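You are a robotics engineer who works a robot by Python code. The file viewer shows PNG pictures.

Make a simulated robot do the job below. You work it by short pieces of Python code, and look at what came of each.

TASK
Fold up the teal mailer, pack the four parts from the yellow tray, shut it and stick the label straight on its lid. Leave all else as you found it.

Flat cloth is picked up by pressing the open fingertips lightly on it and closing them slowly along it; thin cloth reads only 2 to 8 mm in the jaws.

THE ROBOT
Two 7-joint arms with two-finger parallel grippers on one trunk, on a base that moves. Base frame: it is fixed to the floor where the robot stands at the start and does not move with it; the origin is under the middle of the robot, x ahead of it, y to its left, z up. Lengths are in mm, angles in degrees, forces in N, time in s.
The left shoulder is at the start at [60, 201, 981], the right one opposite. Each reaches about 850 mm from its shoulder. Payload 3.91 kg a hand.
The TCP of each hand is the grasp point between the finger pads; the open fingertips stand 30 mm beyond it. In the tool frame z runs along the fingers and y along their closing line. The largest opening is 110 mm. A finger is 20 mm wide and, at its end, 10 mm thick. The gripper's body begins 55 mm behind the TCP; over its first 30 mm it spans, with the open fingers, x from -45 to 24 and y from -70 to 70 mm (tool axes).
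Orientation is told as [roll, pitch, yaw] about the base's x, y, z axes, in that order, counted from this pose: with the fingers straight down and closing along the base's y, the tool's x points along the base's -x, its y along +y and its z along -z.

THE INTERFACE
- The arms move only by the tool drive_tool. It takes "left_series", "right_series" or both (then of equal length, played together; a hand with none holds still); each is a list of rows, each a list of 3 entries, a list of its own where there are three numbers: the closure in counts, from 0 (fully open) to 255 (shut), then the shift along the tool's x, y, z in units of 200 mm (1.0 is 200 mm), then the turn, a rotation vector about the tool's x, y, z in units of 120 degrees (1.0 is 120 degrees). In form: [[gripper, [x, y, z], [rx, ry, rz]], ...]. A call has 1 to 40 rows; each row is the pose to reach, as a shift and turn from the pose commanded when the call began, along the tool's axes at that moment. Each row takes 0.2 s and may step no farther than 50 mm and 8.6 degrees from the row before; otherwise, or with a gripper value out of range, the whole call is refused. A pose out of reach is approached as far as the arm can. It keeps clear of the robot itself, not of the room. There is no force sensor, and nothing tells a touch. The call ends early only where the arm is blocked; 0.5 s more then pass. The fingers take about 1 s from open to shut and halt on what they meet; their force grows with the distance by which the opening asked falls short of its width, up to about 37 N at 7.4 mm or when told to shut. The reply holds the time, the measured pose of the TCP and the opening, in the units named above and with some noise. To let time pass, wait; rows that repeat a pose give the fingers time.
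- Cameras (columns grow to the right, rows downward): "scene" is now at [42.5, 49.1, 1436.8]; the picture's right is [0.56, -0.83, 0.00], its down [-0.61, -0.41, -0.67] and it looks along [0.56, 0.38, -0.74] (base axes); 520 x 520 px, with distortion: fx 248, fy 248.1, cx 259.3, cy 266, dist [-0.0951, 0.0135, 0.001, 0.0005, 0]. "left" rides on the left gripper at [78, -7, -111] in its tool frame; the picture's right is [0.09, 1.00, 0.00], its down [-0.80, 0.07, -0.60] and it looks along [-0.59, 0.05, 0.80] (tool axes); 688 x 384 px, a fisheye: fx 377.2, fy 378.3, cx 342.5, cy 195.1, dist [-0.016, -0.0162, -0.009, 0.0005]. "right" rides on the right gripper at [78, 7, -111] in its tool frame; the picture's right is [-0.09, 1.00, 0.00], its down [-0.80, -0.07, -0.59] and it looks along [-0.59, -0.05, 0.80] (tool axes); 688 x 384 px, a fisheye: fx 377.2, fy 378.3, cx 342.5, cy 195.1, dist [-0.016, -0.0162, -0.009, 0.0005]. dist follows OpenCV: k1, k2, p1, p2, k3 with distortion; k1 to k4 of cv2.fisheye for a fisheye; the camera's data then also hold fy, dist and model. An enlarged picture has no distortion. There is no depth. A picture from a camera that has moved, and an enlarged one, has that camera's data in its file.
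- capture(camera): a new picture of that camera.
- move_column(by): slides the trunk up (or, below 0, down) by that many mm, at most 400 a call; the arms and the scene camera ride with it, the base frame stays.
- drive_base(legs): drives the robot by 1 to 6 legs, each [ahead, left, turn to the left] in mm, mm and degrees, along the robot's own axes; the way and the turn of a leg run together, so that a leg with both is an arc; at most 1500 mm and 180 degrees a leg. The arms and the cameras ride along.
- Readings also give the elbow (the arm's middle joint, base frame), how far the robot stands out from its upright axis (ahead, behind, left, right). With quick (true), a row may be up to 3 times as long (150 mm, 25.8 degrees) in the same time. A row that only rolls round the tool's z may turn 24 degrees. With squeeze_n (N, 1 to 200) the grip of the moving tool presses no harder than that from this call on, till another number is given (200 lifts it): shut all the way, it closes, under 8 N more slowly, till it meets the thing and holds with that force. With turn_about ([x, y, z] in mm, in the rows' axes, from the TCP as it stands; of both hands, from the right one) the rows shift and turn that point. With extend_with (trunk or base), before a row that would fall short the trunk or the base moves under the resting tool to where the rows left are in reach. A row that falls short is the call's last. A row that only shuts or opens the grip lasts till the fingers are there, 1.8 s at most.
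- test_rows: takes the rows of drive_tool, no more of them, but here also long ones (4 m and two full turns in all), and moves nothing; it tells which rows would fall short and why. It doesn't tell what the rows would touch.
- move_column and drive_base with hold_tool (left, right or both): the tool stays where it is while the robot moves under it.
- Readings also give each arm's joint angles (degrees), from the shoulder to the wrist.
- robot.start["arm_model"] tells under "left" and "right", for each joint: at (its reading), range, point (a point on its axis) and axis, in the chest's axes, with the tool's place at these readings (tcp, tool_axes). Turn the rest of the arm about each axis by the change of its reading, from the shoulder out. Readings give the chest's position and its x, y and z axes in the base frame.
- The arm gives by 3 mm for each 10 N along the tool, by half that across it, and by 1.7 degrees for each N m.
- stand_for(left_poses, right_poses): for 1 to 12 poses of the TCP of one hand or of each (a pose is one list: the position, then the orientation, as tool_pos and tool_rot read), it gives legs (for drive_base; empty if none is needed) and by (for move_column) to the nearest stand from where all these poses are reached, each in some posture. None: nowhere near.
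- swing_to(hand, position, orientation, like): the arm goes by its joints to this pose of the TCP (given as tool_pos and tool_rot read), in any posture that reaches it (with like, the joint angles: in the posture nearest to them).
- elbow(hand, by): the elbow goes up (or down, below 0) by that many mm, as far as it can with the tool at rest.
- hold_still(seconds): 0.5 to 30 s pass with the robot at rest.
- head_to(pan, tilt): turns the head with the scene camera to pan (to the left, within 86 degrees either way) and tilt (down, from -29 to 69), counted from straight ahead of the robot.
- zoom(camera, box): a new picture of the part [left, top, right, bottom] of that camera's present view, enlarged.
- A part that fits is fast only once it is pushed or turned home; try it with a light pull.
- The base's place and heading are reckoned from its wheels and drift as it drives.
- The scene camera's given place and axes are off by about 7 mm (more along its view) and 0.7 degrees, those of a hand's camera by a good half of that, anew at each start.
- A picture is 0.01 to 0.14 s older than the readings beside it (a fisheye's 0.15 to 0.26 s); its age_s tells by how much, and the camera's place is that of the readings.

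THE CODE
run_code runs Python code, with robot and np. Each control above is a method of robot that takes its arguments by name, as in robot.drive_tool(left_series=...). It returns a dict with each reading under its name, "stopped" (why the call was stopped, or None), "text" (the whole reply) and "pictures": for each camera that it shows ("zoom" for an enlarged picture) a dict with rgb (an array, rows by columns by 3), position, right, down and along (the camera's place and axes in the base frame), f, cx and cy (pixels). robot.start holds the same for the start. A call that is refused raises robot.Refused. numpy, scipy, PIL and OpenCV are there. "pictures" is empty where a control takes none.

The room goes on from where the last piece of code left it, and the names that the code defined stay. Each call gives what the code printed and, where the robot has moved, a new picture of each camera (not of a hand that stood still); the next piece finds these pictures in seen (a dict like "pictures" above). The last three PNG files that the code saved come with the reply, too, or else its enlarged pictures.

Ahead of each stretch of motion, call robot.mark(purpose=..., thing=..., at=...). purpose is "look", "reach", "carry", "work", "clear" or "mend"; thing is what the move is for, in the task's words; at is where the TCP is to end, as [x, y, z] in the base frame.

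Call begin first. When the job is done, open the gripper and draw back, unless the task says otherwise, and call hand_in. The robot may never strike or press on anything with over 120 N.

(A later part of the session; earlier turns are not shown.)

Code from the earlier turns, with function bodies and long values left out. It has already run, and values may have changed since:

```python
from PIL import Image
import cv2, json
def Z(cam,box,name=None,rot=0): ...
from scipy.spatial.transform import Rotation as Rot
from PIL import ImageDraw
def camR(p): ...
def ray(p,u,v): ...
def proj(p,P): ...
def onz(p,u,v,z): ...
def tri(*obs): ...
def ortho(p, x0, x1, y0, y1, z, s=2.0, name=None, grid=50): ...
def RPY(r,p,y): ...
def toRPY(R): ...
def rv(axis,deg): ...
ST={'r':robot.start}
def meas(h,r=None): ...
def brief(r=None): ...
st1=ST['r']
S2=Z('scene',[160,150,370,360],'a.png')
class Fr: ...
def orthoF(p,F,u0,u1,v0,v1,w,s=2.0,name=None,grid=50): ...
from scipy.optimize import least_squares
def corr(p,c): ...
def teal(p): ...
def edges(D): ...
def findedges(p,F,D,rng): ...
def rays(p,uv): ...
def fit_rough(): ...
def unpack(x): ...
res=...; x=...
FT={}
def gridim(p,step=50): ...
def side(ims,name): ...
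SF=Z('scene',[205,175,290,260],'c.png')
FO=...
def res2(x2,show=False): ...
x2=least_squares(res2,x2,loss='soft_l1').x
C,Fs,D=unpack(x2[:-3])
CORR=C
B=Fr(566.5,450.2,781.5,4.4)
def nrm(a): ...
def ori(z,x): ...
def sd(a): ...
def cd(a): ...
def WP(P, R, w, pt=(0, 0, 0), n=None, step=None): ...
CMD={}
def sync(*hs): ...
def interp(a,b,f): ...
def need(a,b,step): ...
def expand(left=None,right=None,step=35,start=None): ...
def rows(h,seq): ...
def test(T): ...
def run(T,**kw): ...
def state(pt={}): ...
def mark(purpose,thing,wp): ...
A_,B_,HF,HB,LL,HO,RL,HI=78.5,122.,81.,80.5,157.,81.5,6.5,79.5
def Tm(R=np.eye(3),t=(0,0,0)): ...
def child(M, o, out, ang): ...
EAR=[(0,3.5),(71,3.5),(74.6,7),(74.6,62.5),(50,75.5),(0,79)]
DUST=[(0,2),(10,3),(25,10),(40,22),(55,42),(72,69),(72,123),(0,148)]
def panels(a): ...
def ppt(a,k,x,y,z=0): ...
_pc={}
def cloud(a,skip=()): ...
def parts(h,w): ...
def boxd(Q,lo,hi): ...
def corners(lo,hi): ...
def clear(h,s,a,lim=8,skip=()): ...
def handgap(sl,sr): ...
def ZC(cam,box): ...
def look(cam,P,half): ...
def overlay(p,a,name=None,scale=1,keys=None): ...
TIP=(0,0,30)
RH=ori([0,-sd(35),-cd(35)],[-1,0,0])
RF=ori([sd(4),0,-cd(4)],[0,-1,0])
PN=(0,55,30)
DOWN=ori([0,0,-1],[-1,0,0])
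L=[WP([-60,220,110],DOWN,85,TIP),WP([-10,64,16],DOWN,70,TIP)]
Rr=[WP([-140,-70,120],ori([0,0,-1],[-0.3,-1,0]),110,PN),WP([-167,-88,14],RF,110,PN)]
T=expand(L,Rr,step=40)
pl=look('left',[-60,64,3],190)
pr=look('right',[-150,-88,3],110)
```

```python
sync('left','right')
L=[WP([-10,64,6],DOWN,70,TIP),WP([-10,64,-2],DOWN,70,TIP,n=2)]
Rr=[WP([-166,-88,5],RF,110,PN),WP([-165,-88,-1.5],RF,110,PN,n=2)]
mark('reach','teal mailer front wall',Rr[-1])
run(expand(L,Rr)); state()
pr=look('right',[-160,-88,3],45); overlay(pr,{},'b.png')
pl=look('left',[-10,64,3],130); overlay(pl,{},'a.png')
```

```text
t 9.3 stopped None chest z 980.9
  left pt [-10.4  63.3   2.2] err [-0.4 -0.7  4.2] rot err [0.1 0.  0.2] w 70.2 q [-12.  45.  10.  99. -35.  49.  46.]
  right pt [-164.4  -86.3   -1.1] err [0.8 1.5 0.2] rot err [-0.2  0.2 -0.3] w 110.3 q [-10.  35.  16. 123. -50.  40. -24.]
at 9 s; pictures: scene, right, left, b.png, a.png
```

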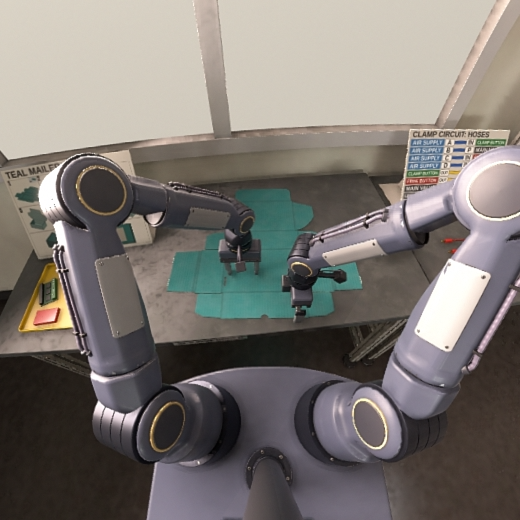

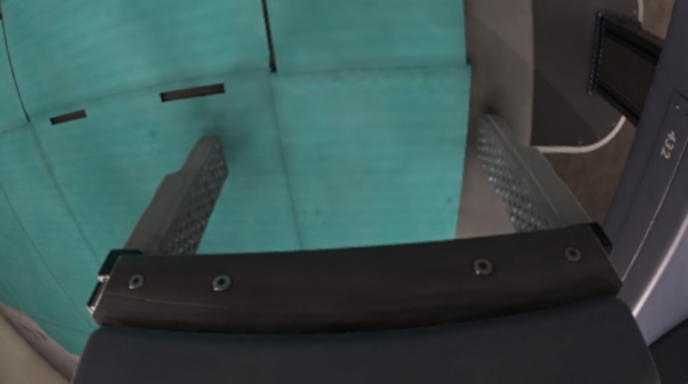

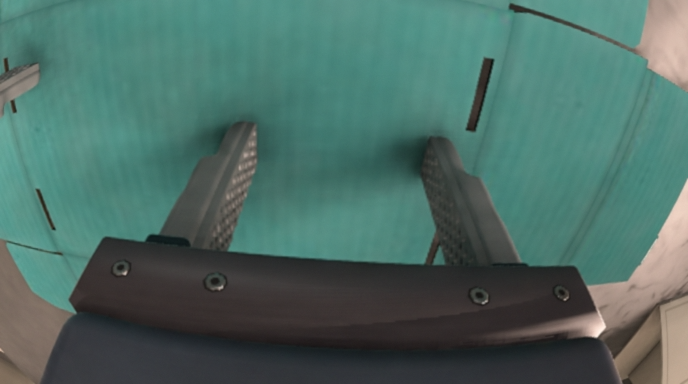

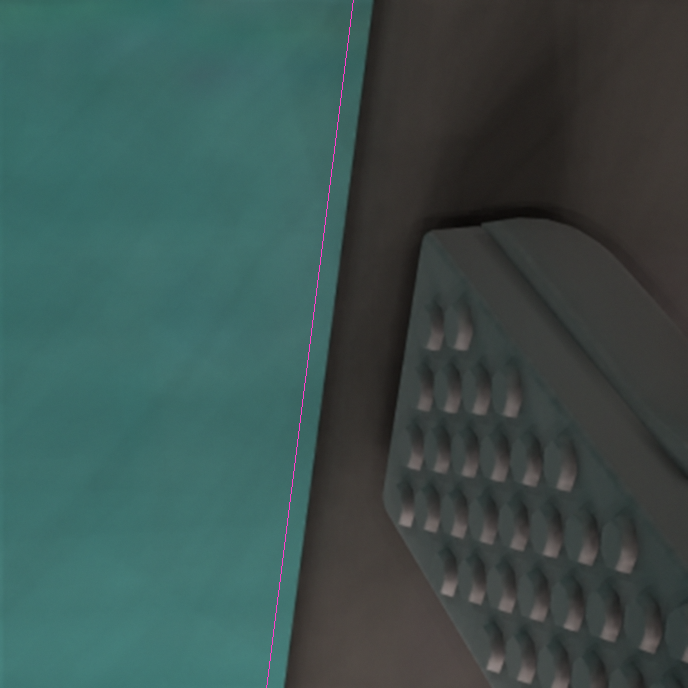

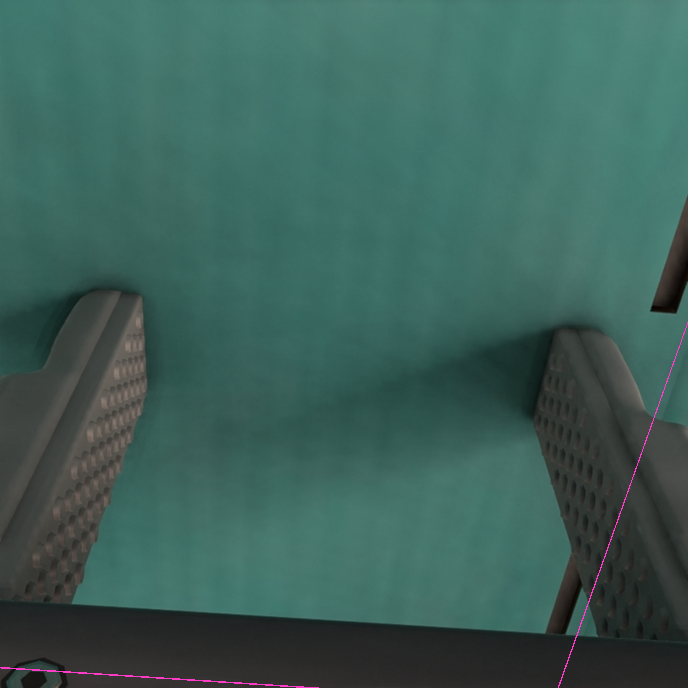

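```python
B=Fr(566.2,451.7,780.7,4.4)
CMD['right']['p']=CMD['right']['p']+B.R@np.array([1.5,1.8,-1.0])
print(B.l(CMD['right']['p']+CMD['right']['R']@np.array(PN)))
def arcF(th,r,v=-87.5): return [-A_-r*cd(th),v,1.5+r*sd(th)]
L=[WP([-10,62.5,-3],DOWN,70,TIP)]
Rr=[WP([-160,-87.5,-0.3],RF,110,PN),WP([-156.5,-87.5,-0.3],RF,110,PN,n=2)]+[WP(arcF(t,78),RF,110,PN) for t in(1.5,5,10,15,20,25,30)]
mark('work','teal mailer front wall',Rr[-1])
run(expand(L,Rr)); state()
pr=look('right',arcF(30,78),60); overlay(pr,{'f':30},'b.png')
ps=look('scene',[-90,0,20],80); overlay(ps,{'f':30},'a.png',1.5)
```

```text
[-163.3  -87.7   -1.7]
t 11.8 stopped None chest z 980.3
  left pt [-9.9 61.6  3. ] err [ 0.1 -1.   6. ] rot err [ 0.1 -0.1  0. ] w 70.1 q [-12.  45.  10.  99. -35.  49.  46.]
  right pt [-146.6  -87.5   42.7] err [-0.6 -0.1  2.3] rot err [-0.3 -0.1 -0.3] w 110.3 q [ -8.  30.  20. 118. -43.  48. -31.]
at 12 s; pictures: scene, right, b.png, a.png
```

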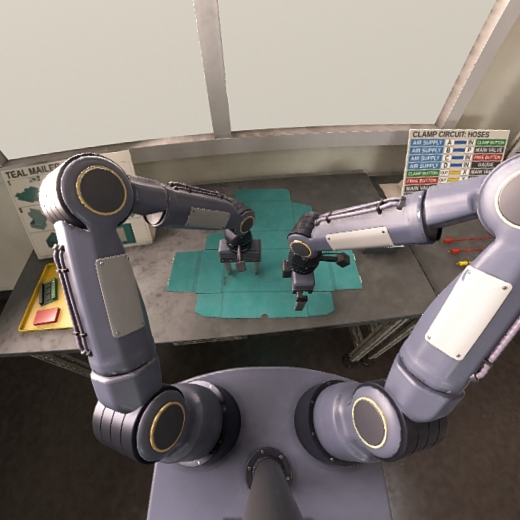

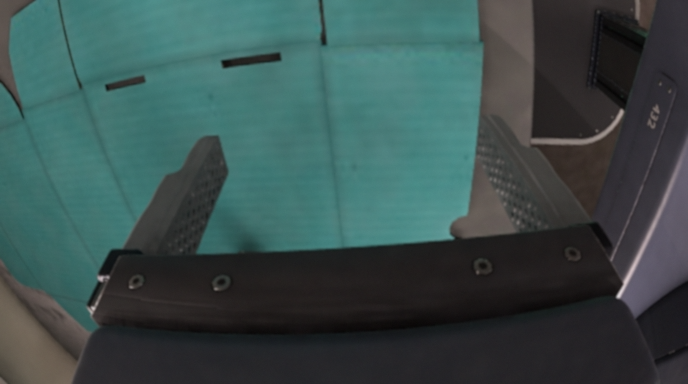

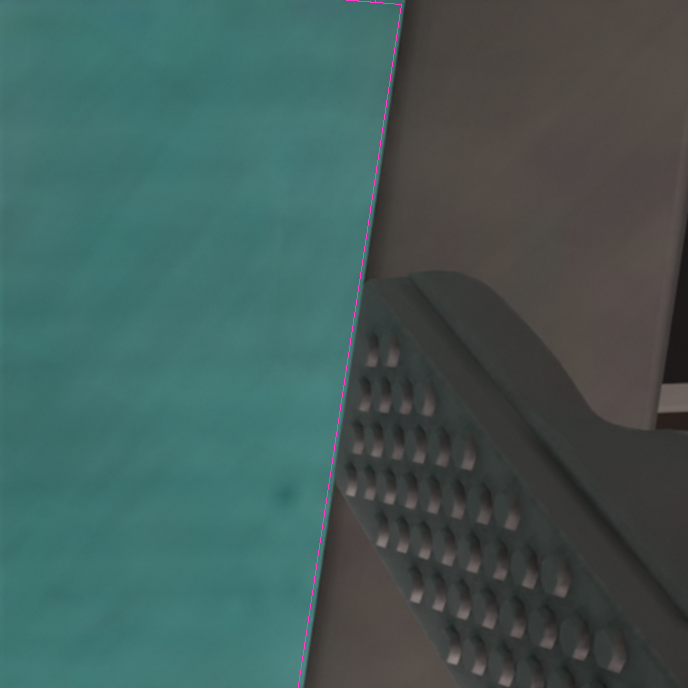

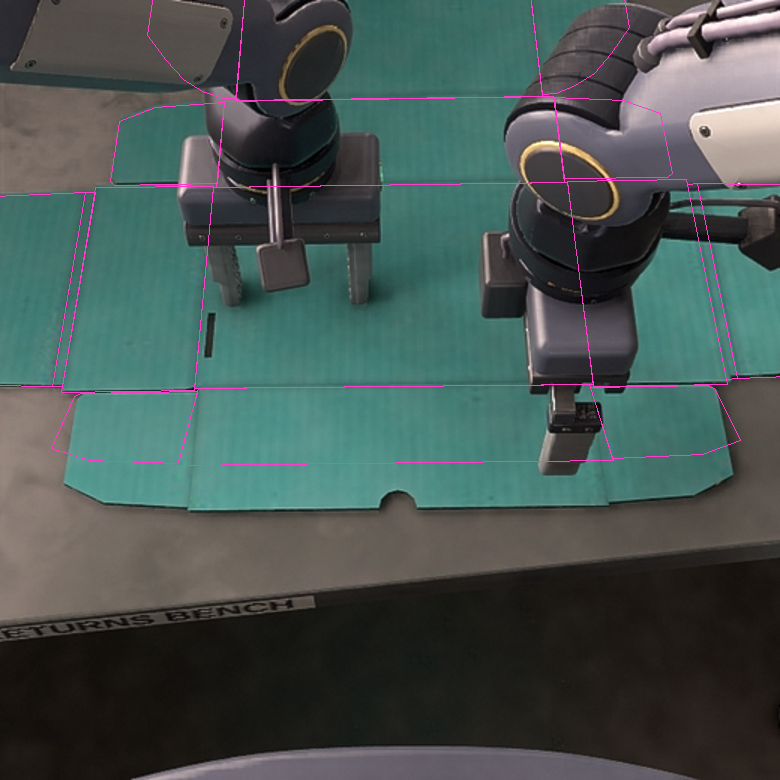

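```python
ps=look('scene',[-110,0,0],55); overlay(ps,{},'a.png',2)
pl=look('left',[-150,0,0],130); overlay(pl,{},'b.png',1.5)
pr=look('right',[-150,-110,0],130); overlay(pr,{},'c.png',1.5)
```

```text
Traceback (most recent call last):
  File "code20", line 3, in <module>
    pl=look('left',[-150,0,0],130); overlay(pl,{},'b.png',1.5)
  File "code16", line 127, in look
    return ZC(cam,[max(0,u-half),max(0,v-half),min(W,u+half),min(H,v+half)])
  File "code16", line 124, in ZC
    def ZC(cam,box): return corr(Z(cam,box),CORR[cam])
                                 ~^^^^^^^^^
  File "code3", line 3, in Z
    r=robot.zoom(camera=cam,box=[int(b) for b in box]); p=r['pictures']['zoom']
Refused: -46 is not a number from 0 to 384
at 12 s; pictures: a.png
```

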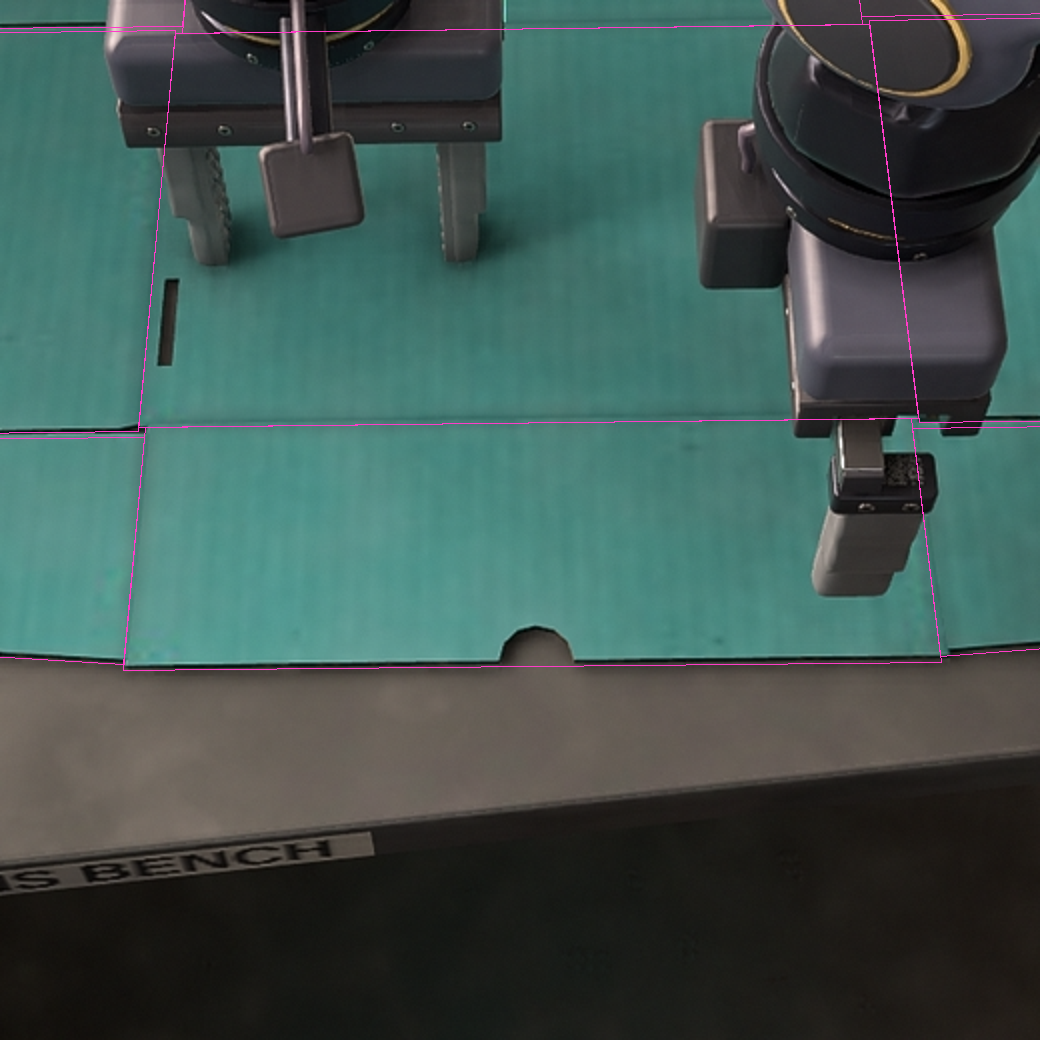

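```python
def look(cam,P,half):
    p=corr(robot.capture(camera=cam)['pictures'][cam],CORR[cam]); u,v=proj(p,B.w(P))[0]; H,W=p['rgb'].shape[:2]
    u=np.clip(u,-half/2,W+half/2); v=np.clip(v,-half/2,H+half/2)
    return ZC(cam,[max(0,u-half),max(0,v-half),min(W,u+half),min(H,v+half)])
CMD['right']['p']=CMD['right']['p']+B.R@np.array([-0.5,0,1.3])
RF=ori([sd(2.5),0,-cd(2.5)],[0,-1,0])
Rr=[WP([-164,-87.5,16],RF,110,PN),WP([-164,-87.5,-1.5],RF,110,PN,n=2),WP([-155.5,-87.5,-1.5],RF,110,PN,n=3)]
mark('mend','teal mailer front wall',Rr[-1])
run(expand(None,Rr)); state()
pr=look('right',[-160,-88,3],45); overlay(pr,{},'b.png')
ps=look('scene',[-150,-88,0],22); overlay(ps,{},'a.png',1.5)
```

```text
t 13.2 stopped None chest z 979.9
  left pt [-9.8 61.6  3. ] err [ 0.2 -1.   6. ] rot err [ 0.1 -0.1  0. ] w 70.1 q [-12.  45.  10.  99. -35.  49.  46.]
  right pt [-158.2  -87.7    0.8] err [-2.3 -0.3  1.6] rot err [-0.3  0.7 -0.3] w 110.3 q [ -7.  36.  18. 120. -48.  42. -27.]
at 13 s; pictures: scene, right, b.png, a.png
```

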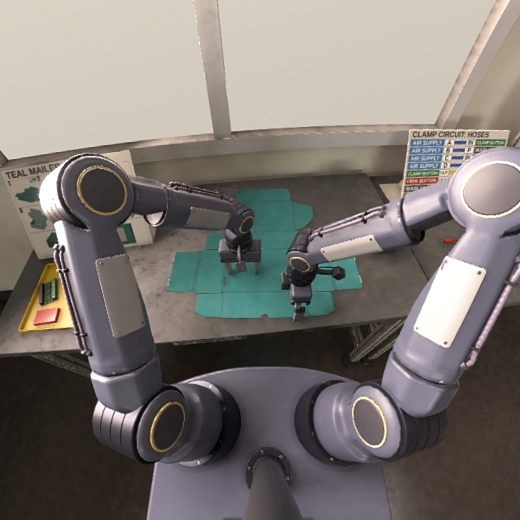

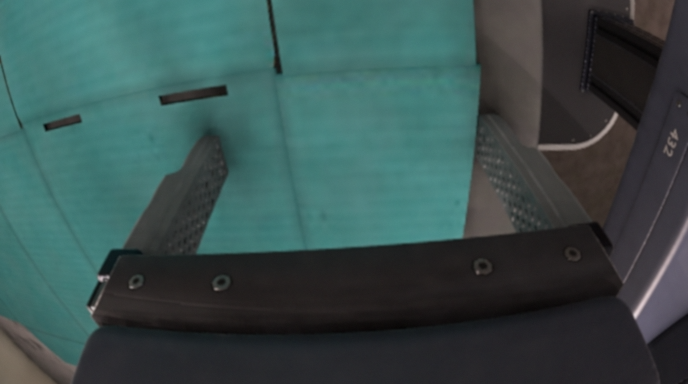

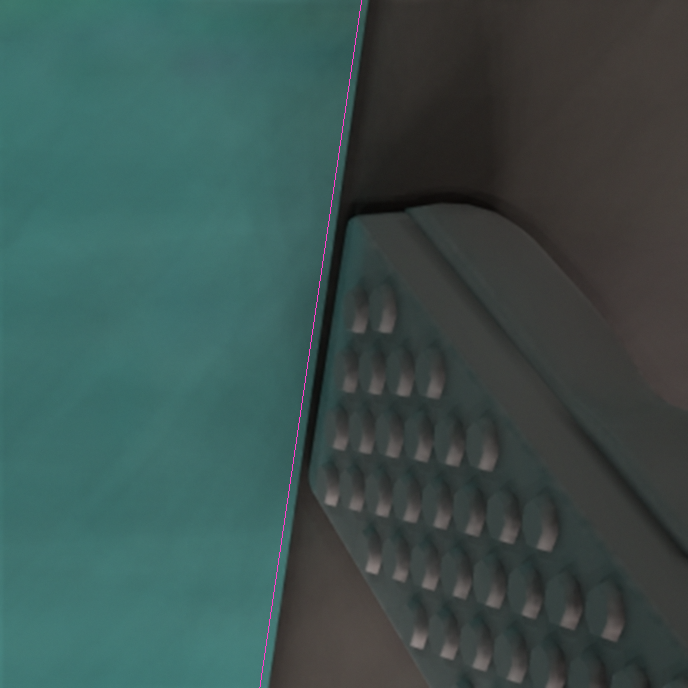

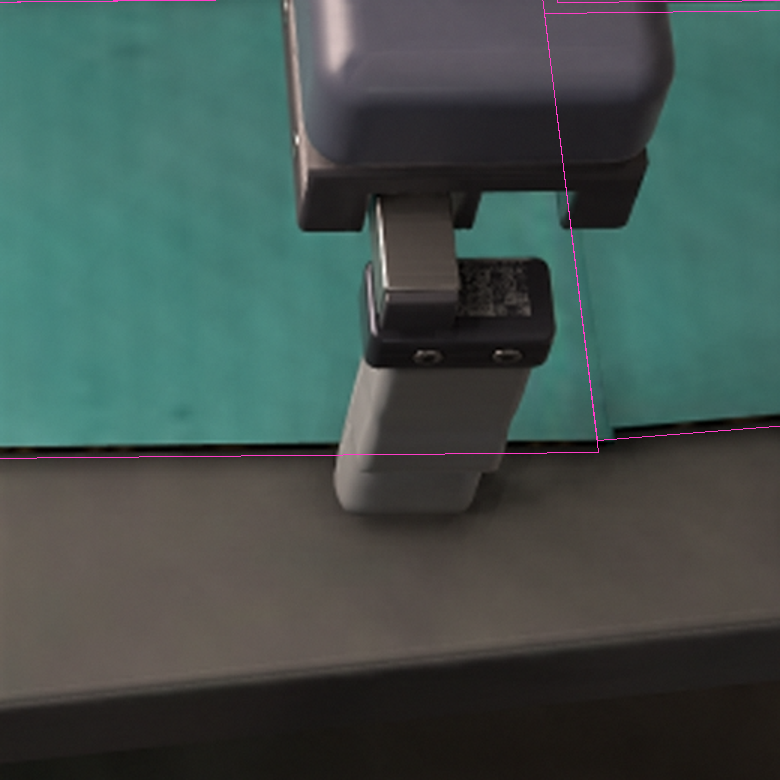

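```python
Rr=[WP(arcF(t,76),RF,110,PN) for t in(0,2,5,9,14)]
mark('work','teal mailer front wall',Rr[-1])
run(expand(None,Rr)); state()
pr=look('right',arcF(14,80),45); overlay(pr,{'f':14},'b.png')
ps=look('scene',[-130,-60,0],50); overlay(ps,{'f':14},'a.png',1.5)
```

```text
t 14.6 stopped None chest z 981.4
  left pt [-9.1 61.8  2.4] err [ 0.8 -0.7  5.4] rot err [ 0.1 -0.2  0.1] w 70.1 q [-12.  45.  10.  98. -35.  49.  46.]
  right pt [-152.1  -88.3   19.4] err [ 0.1 -0.9 -0.5] rot err [-0.2  0.  -0.2] w 110.3 q [ -7.  34.  20. 119. -45.  45. -29.]
at 15 s; pictures: scene, right, b.png, a.png
```

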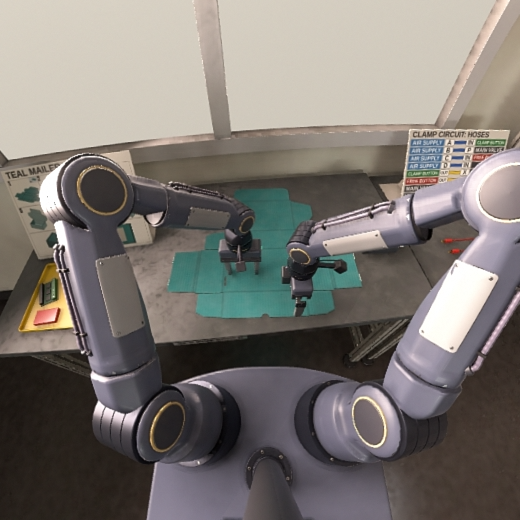

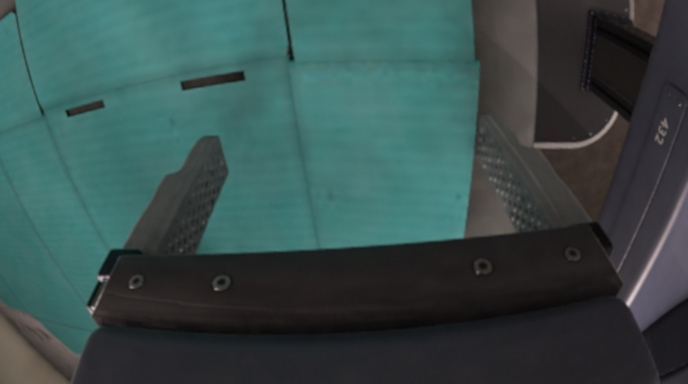

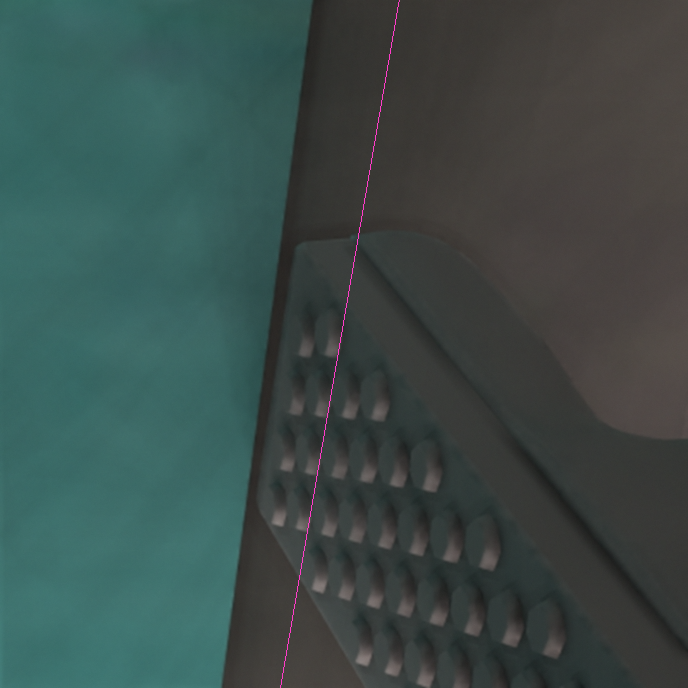

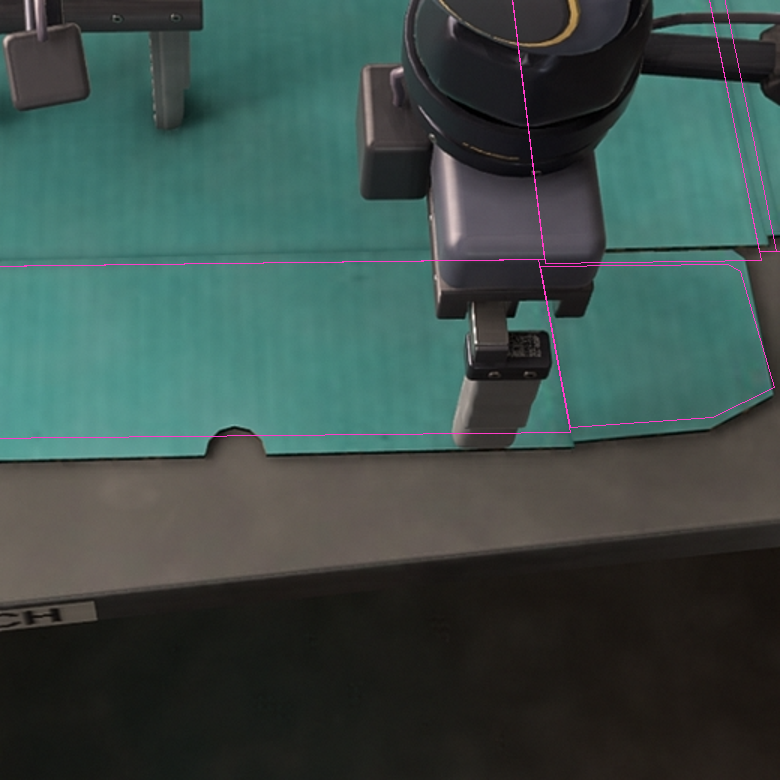

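```python
def fitflat(pics,F0,rngs=(7,3)):
    x=np.array([F0.o[0],F0.o[1],F0.yaw])
    for rng in rngs:
        OB=[findedges(p,Fr(x[0],x[1],783.6,x[2]),D,rng) for p in pics]
        def res(x):
            F=Fr(x[0],x[1],783.6,x[2]);P,N=edges(D);o=[]
            for q,ob in zip(pics,OB):
                if not ob: continue
                idx=[i for i,_ in ob]; d=rays(q,np.array([u for _,u in ob]))
                X=q['position']+d*((F.o[2]-q['position'][2])/d[:,2])[:,None]
                o+=list(((F.l(X)-P[idx])*N[idx]).sum(1))
            return np.array(o)
        s=least_squares(res,x,loss='soft_l1');x=s.x
    return x,len(s.fun),np.median(np.abs(s.fun))
np.set_printoptions(precision=2)
print(fitflat([corr(S2,CORR['scene'])],B))
S3=ZC('scene',[160,150,370,360])
print(fitflat([S3],B))
overlay(S3,{},'a.png',2)
pl=look('left',[-10,64,3],190); overlay(pl,{},'b.png')
```

```text
(array([566.9 , 450.56,   4.38]), 115, np.float64(0.1213691980914291))
(array([569.71, 451.07,   5.27]), 105, np.float64(0.13565444707953134))
at 15 s; pictures: a.png, b.png
```

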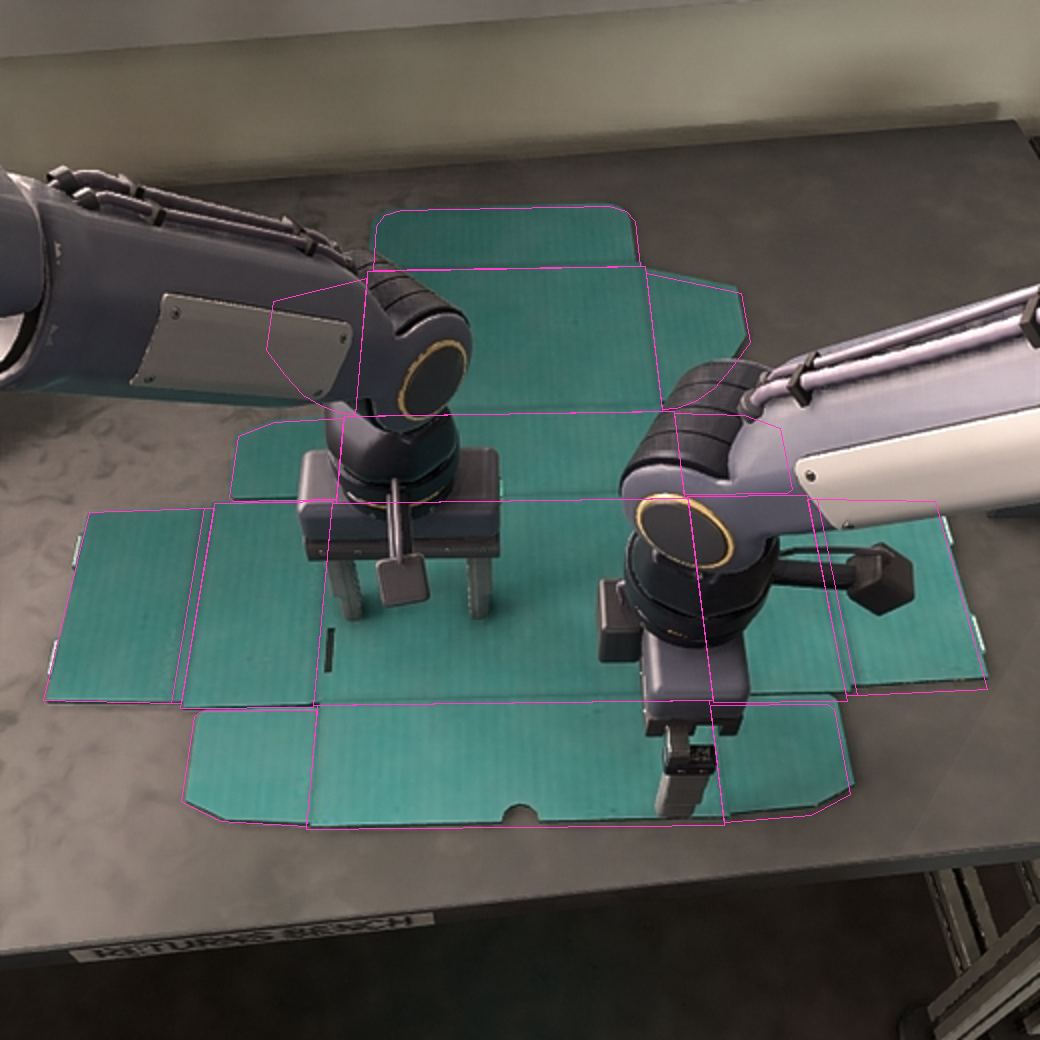

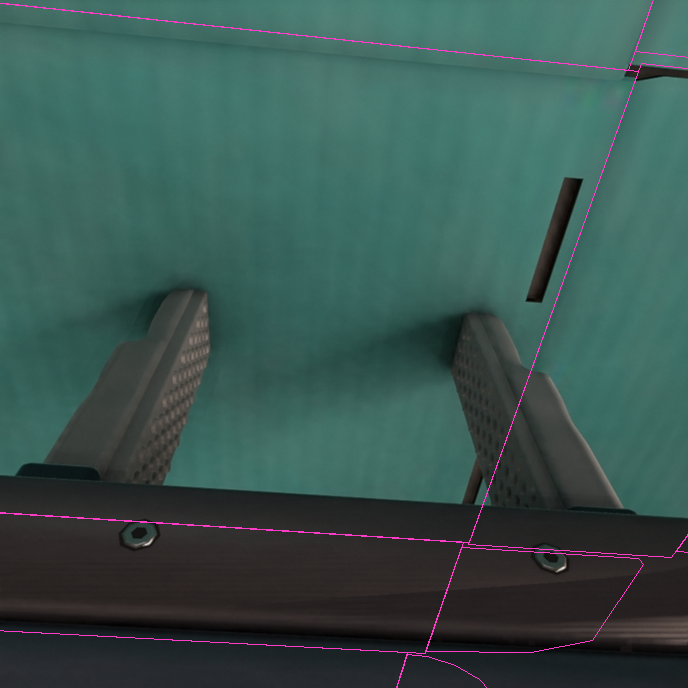

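```python
B=Fr(569.0,452.2,780.7,5.29)
def RFt(t): return ori([sd(t),0,-cd(t)],[0,-1,0])
VF=-87.5
w0=98
Rr=[WP([-161.5,VF,10],RFt(1.6),w0,(0,w0/2,30),n=3),WP([-161,VF,-4],RFt(1.6),w0,(0,w0/2,30),n=3)]
T=expand(None,Rr)
PF=(0,-58,30)
piv=B.l(T['right'][-1]['p']+T['right'][-1]['R']@np.array(PF)); print(piv)
R2_=[WP(piv+[0,0,-3],RFt(-40),88,PF)]
test(expand(None,Rr+R2_))
print(handgap(CMD['left'],R2_[0]))
mark('mend','teal mailer front wall',Rr[-1])
run(T); state()
run(expand(None,[dict(CMD['right'],w=88,n=1)]),squeeze_n=15); state()
pr=look('right',[-160,-88,3],45); overlay(pr,{},'b.png')
```

```text
[-54.04 -87.5   -1.01]
test: 12 rows; every row is in reach
(39.2, 'body', 'body')
t 16.0 stopped None chest z 981.7
  left pt [-11.    61.74   2.4 ] err [ 0.7  -0.72  5.4 ] rot err [ 0.1 -0.3  0. ] w 70.1 q [-12.  45.   9.  98. -35.  49.  46.]
  right pt [-160.83  -87.58   -0.66] err [ 0.17 -0.39  3.34] rot err [-0.2   0.   -0.49] w 97.6 q [ -7.  36.  18. 121. -48.  42. -27.]
t 17.2 stopped None chest z 981.7
  left pt [-11.    61.74   2.4 ] err [ 0.7  -0.72  5.4 ] rot err [ 0.1 -0.3 -0.1] w 70.1 q [-12.  45.   9.  98. -35.  49.  46.]
  right pt [-162.53  -87.47   -0.86] err [-1.53 -0.33  3.14] rot err [-0.1   0.   -0.49] w 90.3 q [ -7.  36.  18. 121. -48.  42. -27.]
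at 17 s; pictures: scene, right, b.png
```

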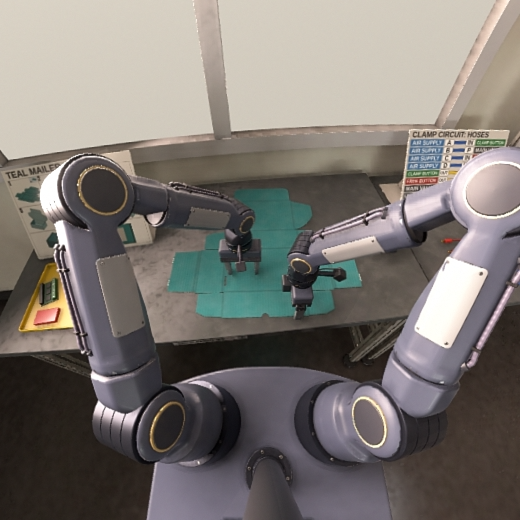

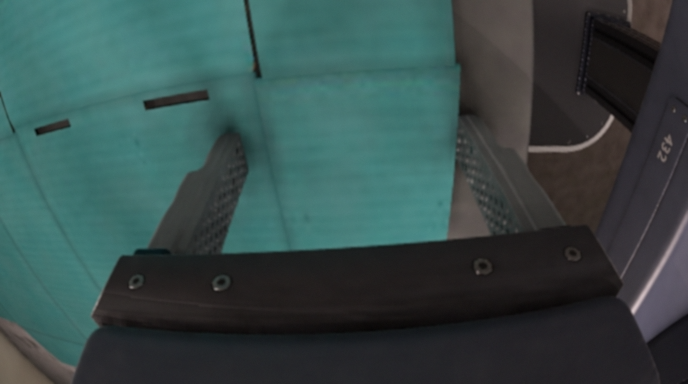

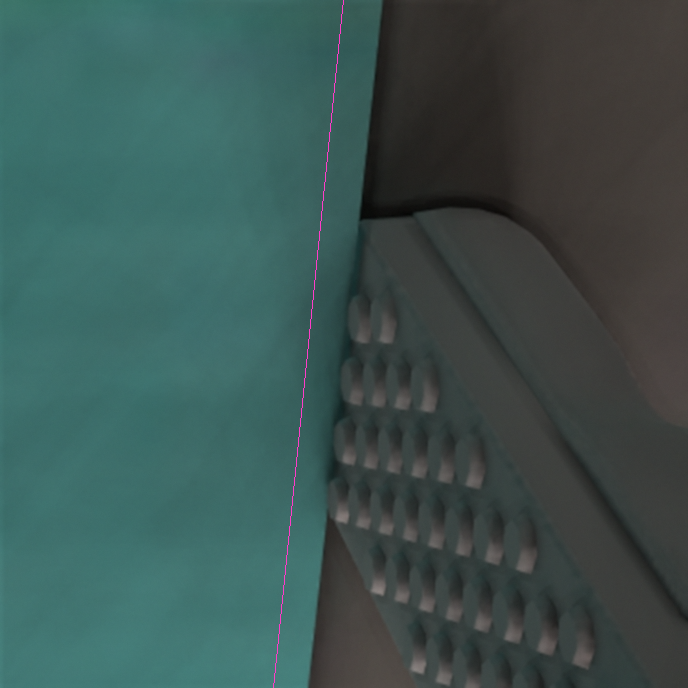

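```python
PF=(0,-55,30)
piv=B.l(CMD['right']['p']+CMD['right']['R']@np.array(PF)); print(piv)
pv=np.array([piv[0],piv[1],-4.0])
Rr=[WP(pv,RFt(-1.5),87,PF,n=2),WP(pv,RFt(-10),86,PF,n=3),WP(pv,RFt(-38),82,PF,n=6)]
mark('work','teal mailer front wall',Rr[-1])
run(expand(None,Rr)); state()
pr=look('right',arcF(45,80),80); overlay(pr,{'f':45},'b.png')
ps=look('scene',[-110,-20,20],70); overlay(ps,{'f':45},'a.png',1.5)
```

```text
[-57.04 -87.5   -1.1 ]
t 19.9 stopped None chest z 982.7
  left pt [-10.79  61.82   2.4 ] err [ 0.91 -0.64  5.4 ] rot err [ 0.1 -0.3  0. ] w 70.1 q [-12.  45.   9.  98. -35.  49.  46.]
  right pt [-57.54 -88.68  -0.64] err [-0.4  -0.99  3.4 ] rot err [-0.2   0.1   0.01] w 82.2 q [  1.  54.  24.  86. -22.  88. -53.]
at 20 s; pictures: scene, right, b.png, a.png
```

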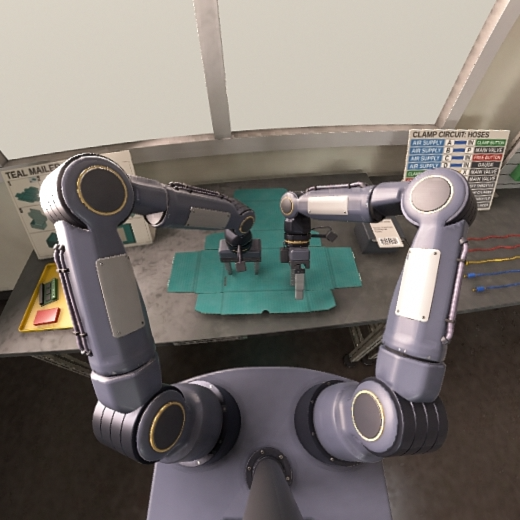

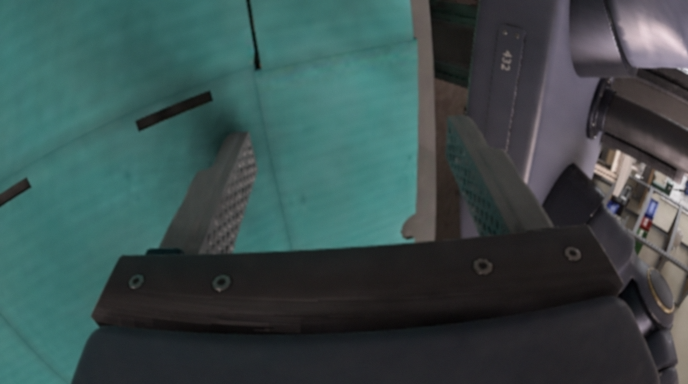

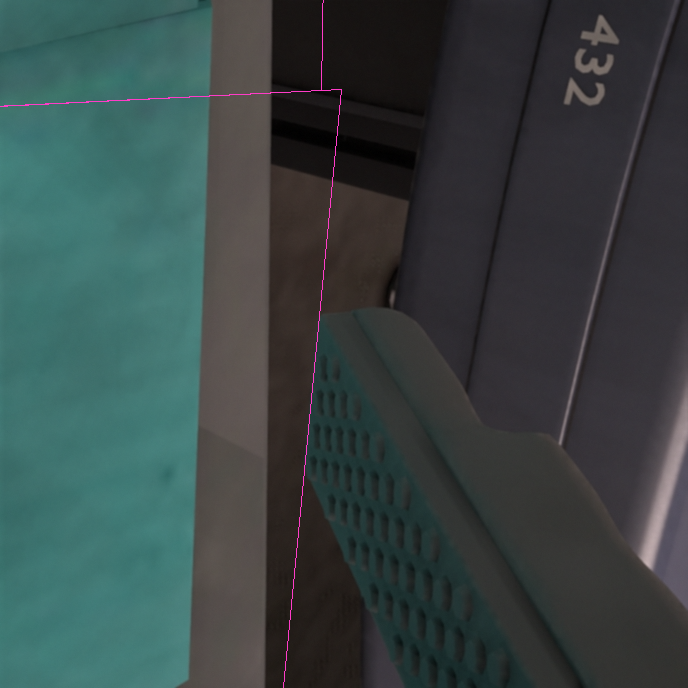

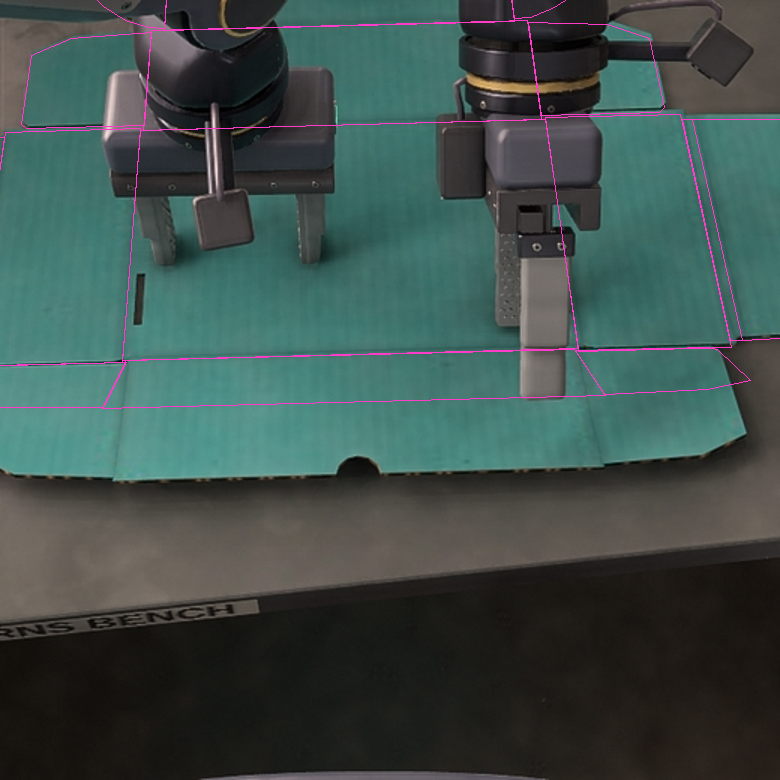

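```python
def fitpts(obs,a0,free,pose=False,F=None,prior=None):
    # obs: (picture,(u,v),panel,(x,y,z))
    F=F or B
    def un(x):
        a=dict(a0); a.update(dict(zip(free,x[:len(free)])))
        G=Fr(*F.w([x[-3],x[-2],0]),F.yaw+x[-1]) if pose else F
        return a,G
    def res(x):
        a,G=un(x); P=panels(a); o=[]
        for p,uv,k,q in obs:
            X=G.w((P[k][0]@np.r_[q,[0]*(3-len(q)),1])[:3]); o+=list((proj(p,X)[0]-uv)*np.linalg.norm(X-p['position'])/p['f'])
        return np.r_[o,(x[:len(free)]-[a0.get(k,0) for k in free])/200]
    s=least_squares(res,np.r_[[a0.get(k,0.) for k in free],[0,0,0] if pose else []],loss='soft_l1')
    a,G=un(s.x); print({k:round(float(a[k]),1) for k in free},'pose',s.x[-3:] if pose else '', 'res',np.round(s.fun[:2*len(obs)],1)); return a,G
fitpts([(ps,(114/1.5,481/1.5),'f',(HF,-119.7,1.5)),(ps,(603/1.5,466/1.5),'f',(HF,119.7,1.5))],{'f':10},['f'])
fitpts([(pr,(212,9),'f',(HF,119.7,1.5))],{'f':10},['f'])
print(fitflat([ZC('scene',[160,150,370,360])],B))
pl=look('left',[-120,-80,3],100); overlay(pl,{'f':11},'b.png')
ps=look('scene',[-150,0,10],25); overlay(ps,{'f':11},'a.png',1.5)
```

```text
{'f': 14.3} pose  res [-1.9 -0.7 -1.7  0.7]
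{'f': 14.4} pose  res [ 0.3 -1.4]
(array([570.45, 451.11,   5.53]), 82, np.float64(0.10899993977801614))
at 20 s; pictures: b.png, a.png
```

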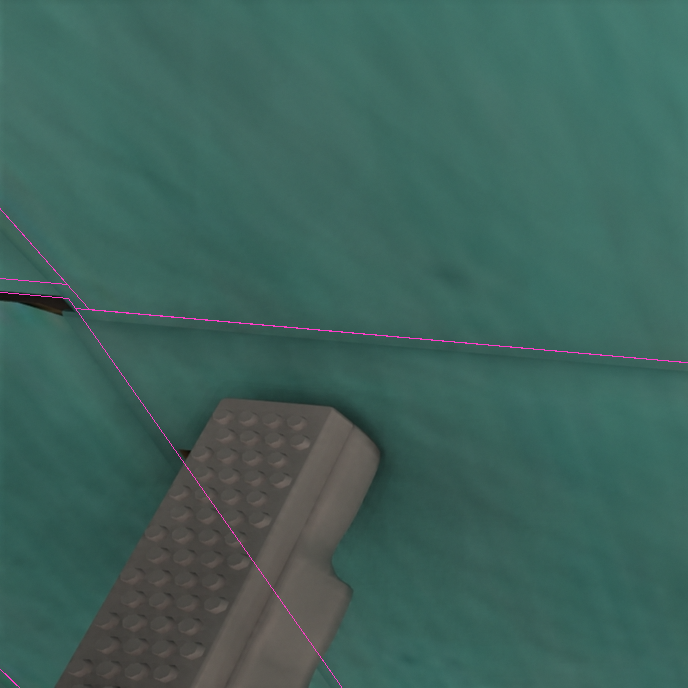

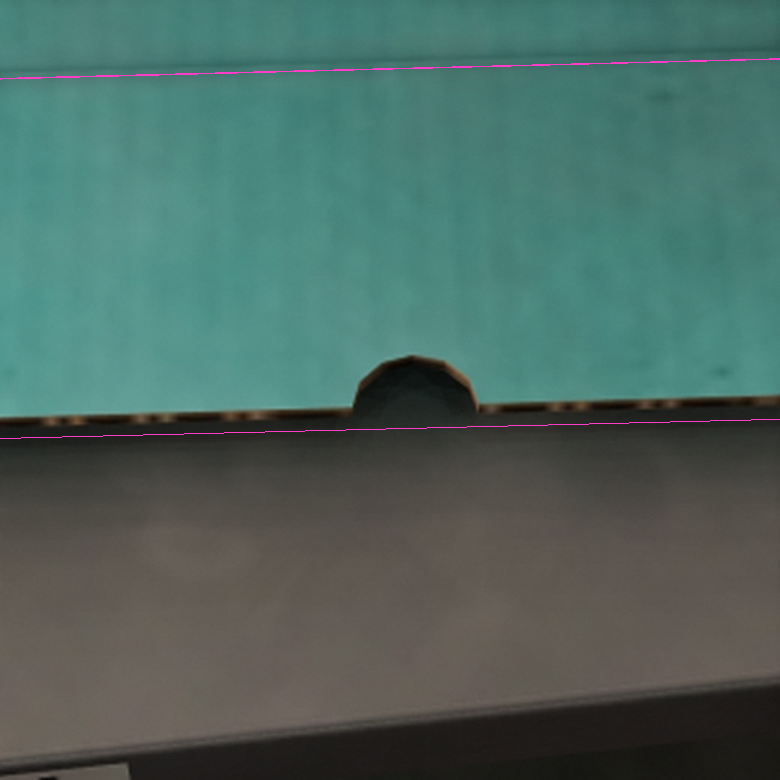

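```python
B=Fr(569.75,452.2,780.7,5.55)
def chk(T,afun,lim=3,skip=(),every=1):
    for h,S in T.items():
        for i,s in enumerate(S):
            if i%every: continue
            a=afun(i) if callable(afun) else afun
            c=clear(h,s,a,lim,skip)
            if c: print(h,i,c)
    if len(T)==2: print('hand gap',min(handgap(a,b) for a,b in zip(T['left'],T['right'])))
R30=RFt(30); PC=(0,55,15)
Ra=[WP([-150,VF,62],RFt(-15),110,PN),WP([-174,VF,24],R30,110,PN),WP([-166,VF,8],R30,110,PN),WP([-151.5,VF,7.5],R30,110,PN,n=2)]
Rb=[WP(arcF(t,80.5,VF),R30,110,PC) for t in(18,26,34,42,50,58)]+[WP(arcF(t-1.3,66,VF),R30,110,PN) for t in(68,78,88,98,106,112)]
T=expand(None,Ra); chk(T,{'f':14.3})
T=expand(None,Ra+Rb); test(T); print(min(handgap(CMD['left'],s) for s in T['right']))
mark('work','teal mailer front wall',Rb[-1])
run(T,squeeze_n=200); state()
ps=look('scene',[-60,-20,40],80); overlay(ps,{'f':112},'a.png',1.5)
pr=look('right',arcF(112,70),120); overlay(pr,{'f':112},'b.png')
```

```text
right 10 [('f+', 'table', 2.8)]
right 11 [('f+', 'table', 2.5), ('f+', 'f', 0.7)]
test: 24 rows; every row is in reach
(39.3, 'body', 'body')
t 25.2 stopped None chest z 980.6
  left pt [-10.86  61.9    2.4 ] err [ 1.31 -0.68  5.4 ] rot err [ 0.09 -0.3   0.  ] w 70.1 q [-12.  45.  10.  98. -35.  49.  46.]
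  right pt [-57.91 -89.67  63.21] err [-2.28 -1.92 -0.32] rot err [-0.3   0.5  -0.05] w 109.9 q [-16.  26.  11. 120. -71.  36. -11.]
at 25 s; pictures: scene, right, a.png, b.png
```

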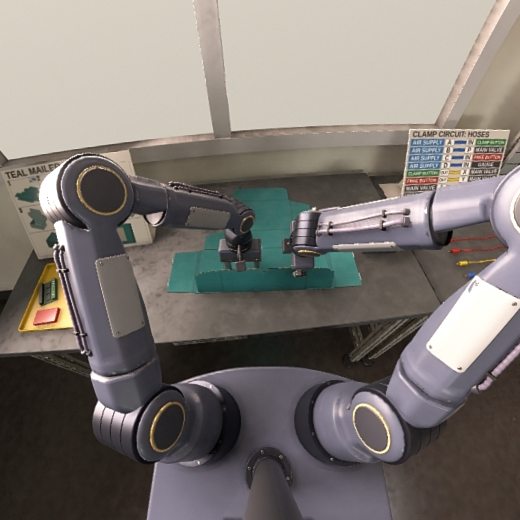

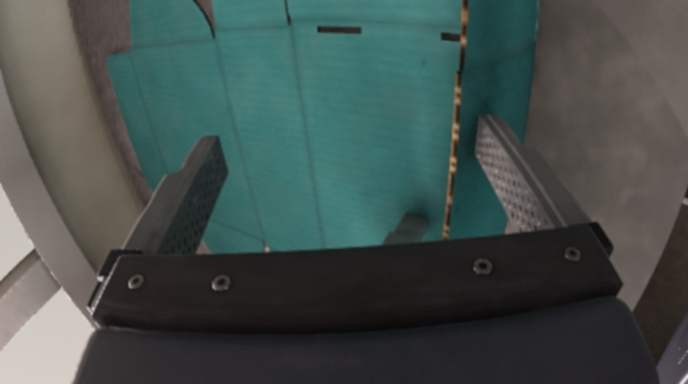

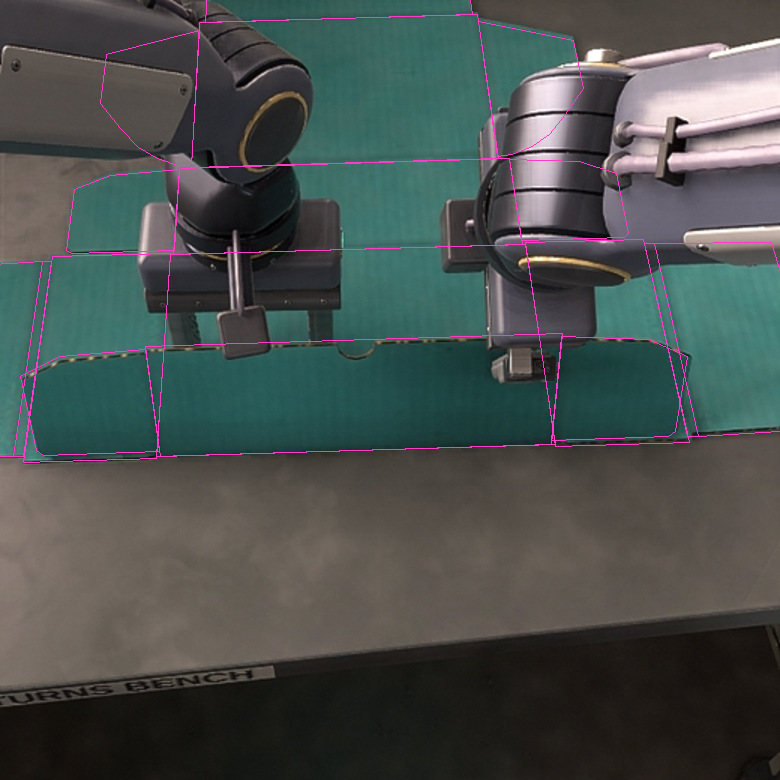

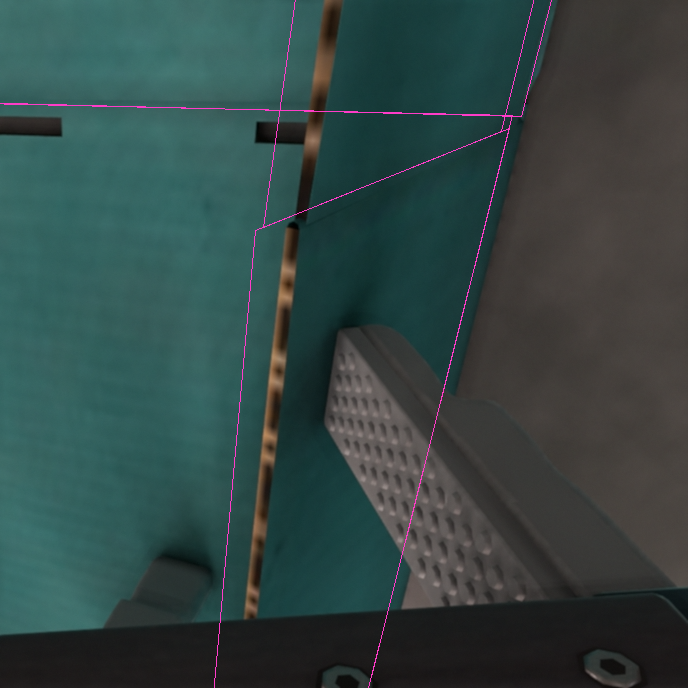

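```python
fitpts([(pr,(293,224),'f',(HF,119.7,0))],{'f':108},['f'])
Rr=[WP([-100,VF,64],R30,110,PN,n=3)]
mark('clear','teal mailer front wall',Rr[-1])
run(expand(None,Rr)); state()
ps=look('scene',[-60,-20,40],80); overlay(ps,{'f':85},'a.png',1.5)
pr=look('right',arcF(85,70),120); overlay(pr,{'f':85},'b.png')
```

```text
{'f': 107.3} pose  res [-0.2  2.6]
t 26.3 stopped None chest z 980.6
  left pt [-10.96  61.91   2.4 ] err [ 1.21 -0.67  5.4 ] rot err [ 0.09 -0.3   0.  ] w 70.1 q [-12.  45.  10.  98. -35.  49.  46.]
  right pt [-100.66  -89.59   63.56] err [-0.75 -1.93 -0.38] rot err [-0.2  -0.1  -0.05] w 109.9 q [-19.  21.  12. 128. -74.  36.  -4.]
at 26 s; pictures: scene, right, a.png, b.png
```

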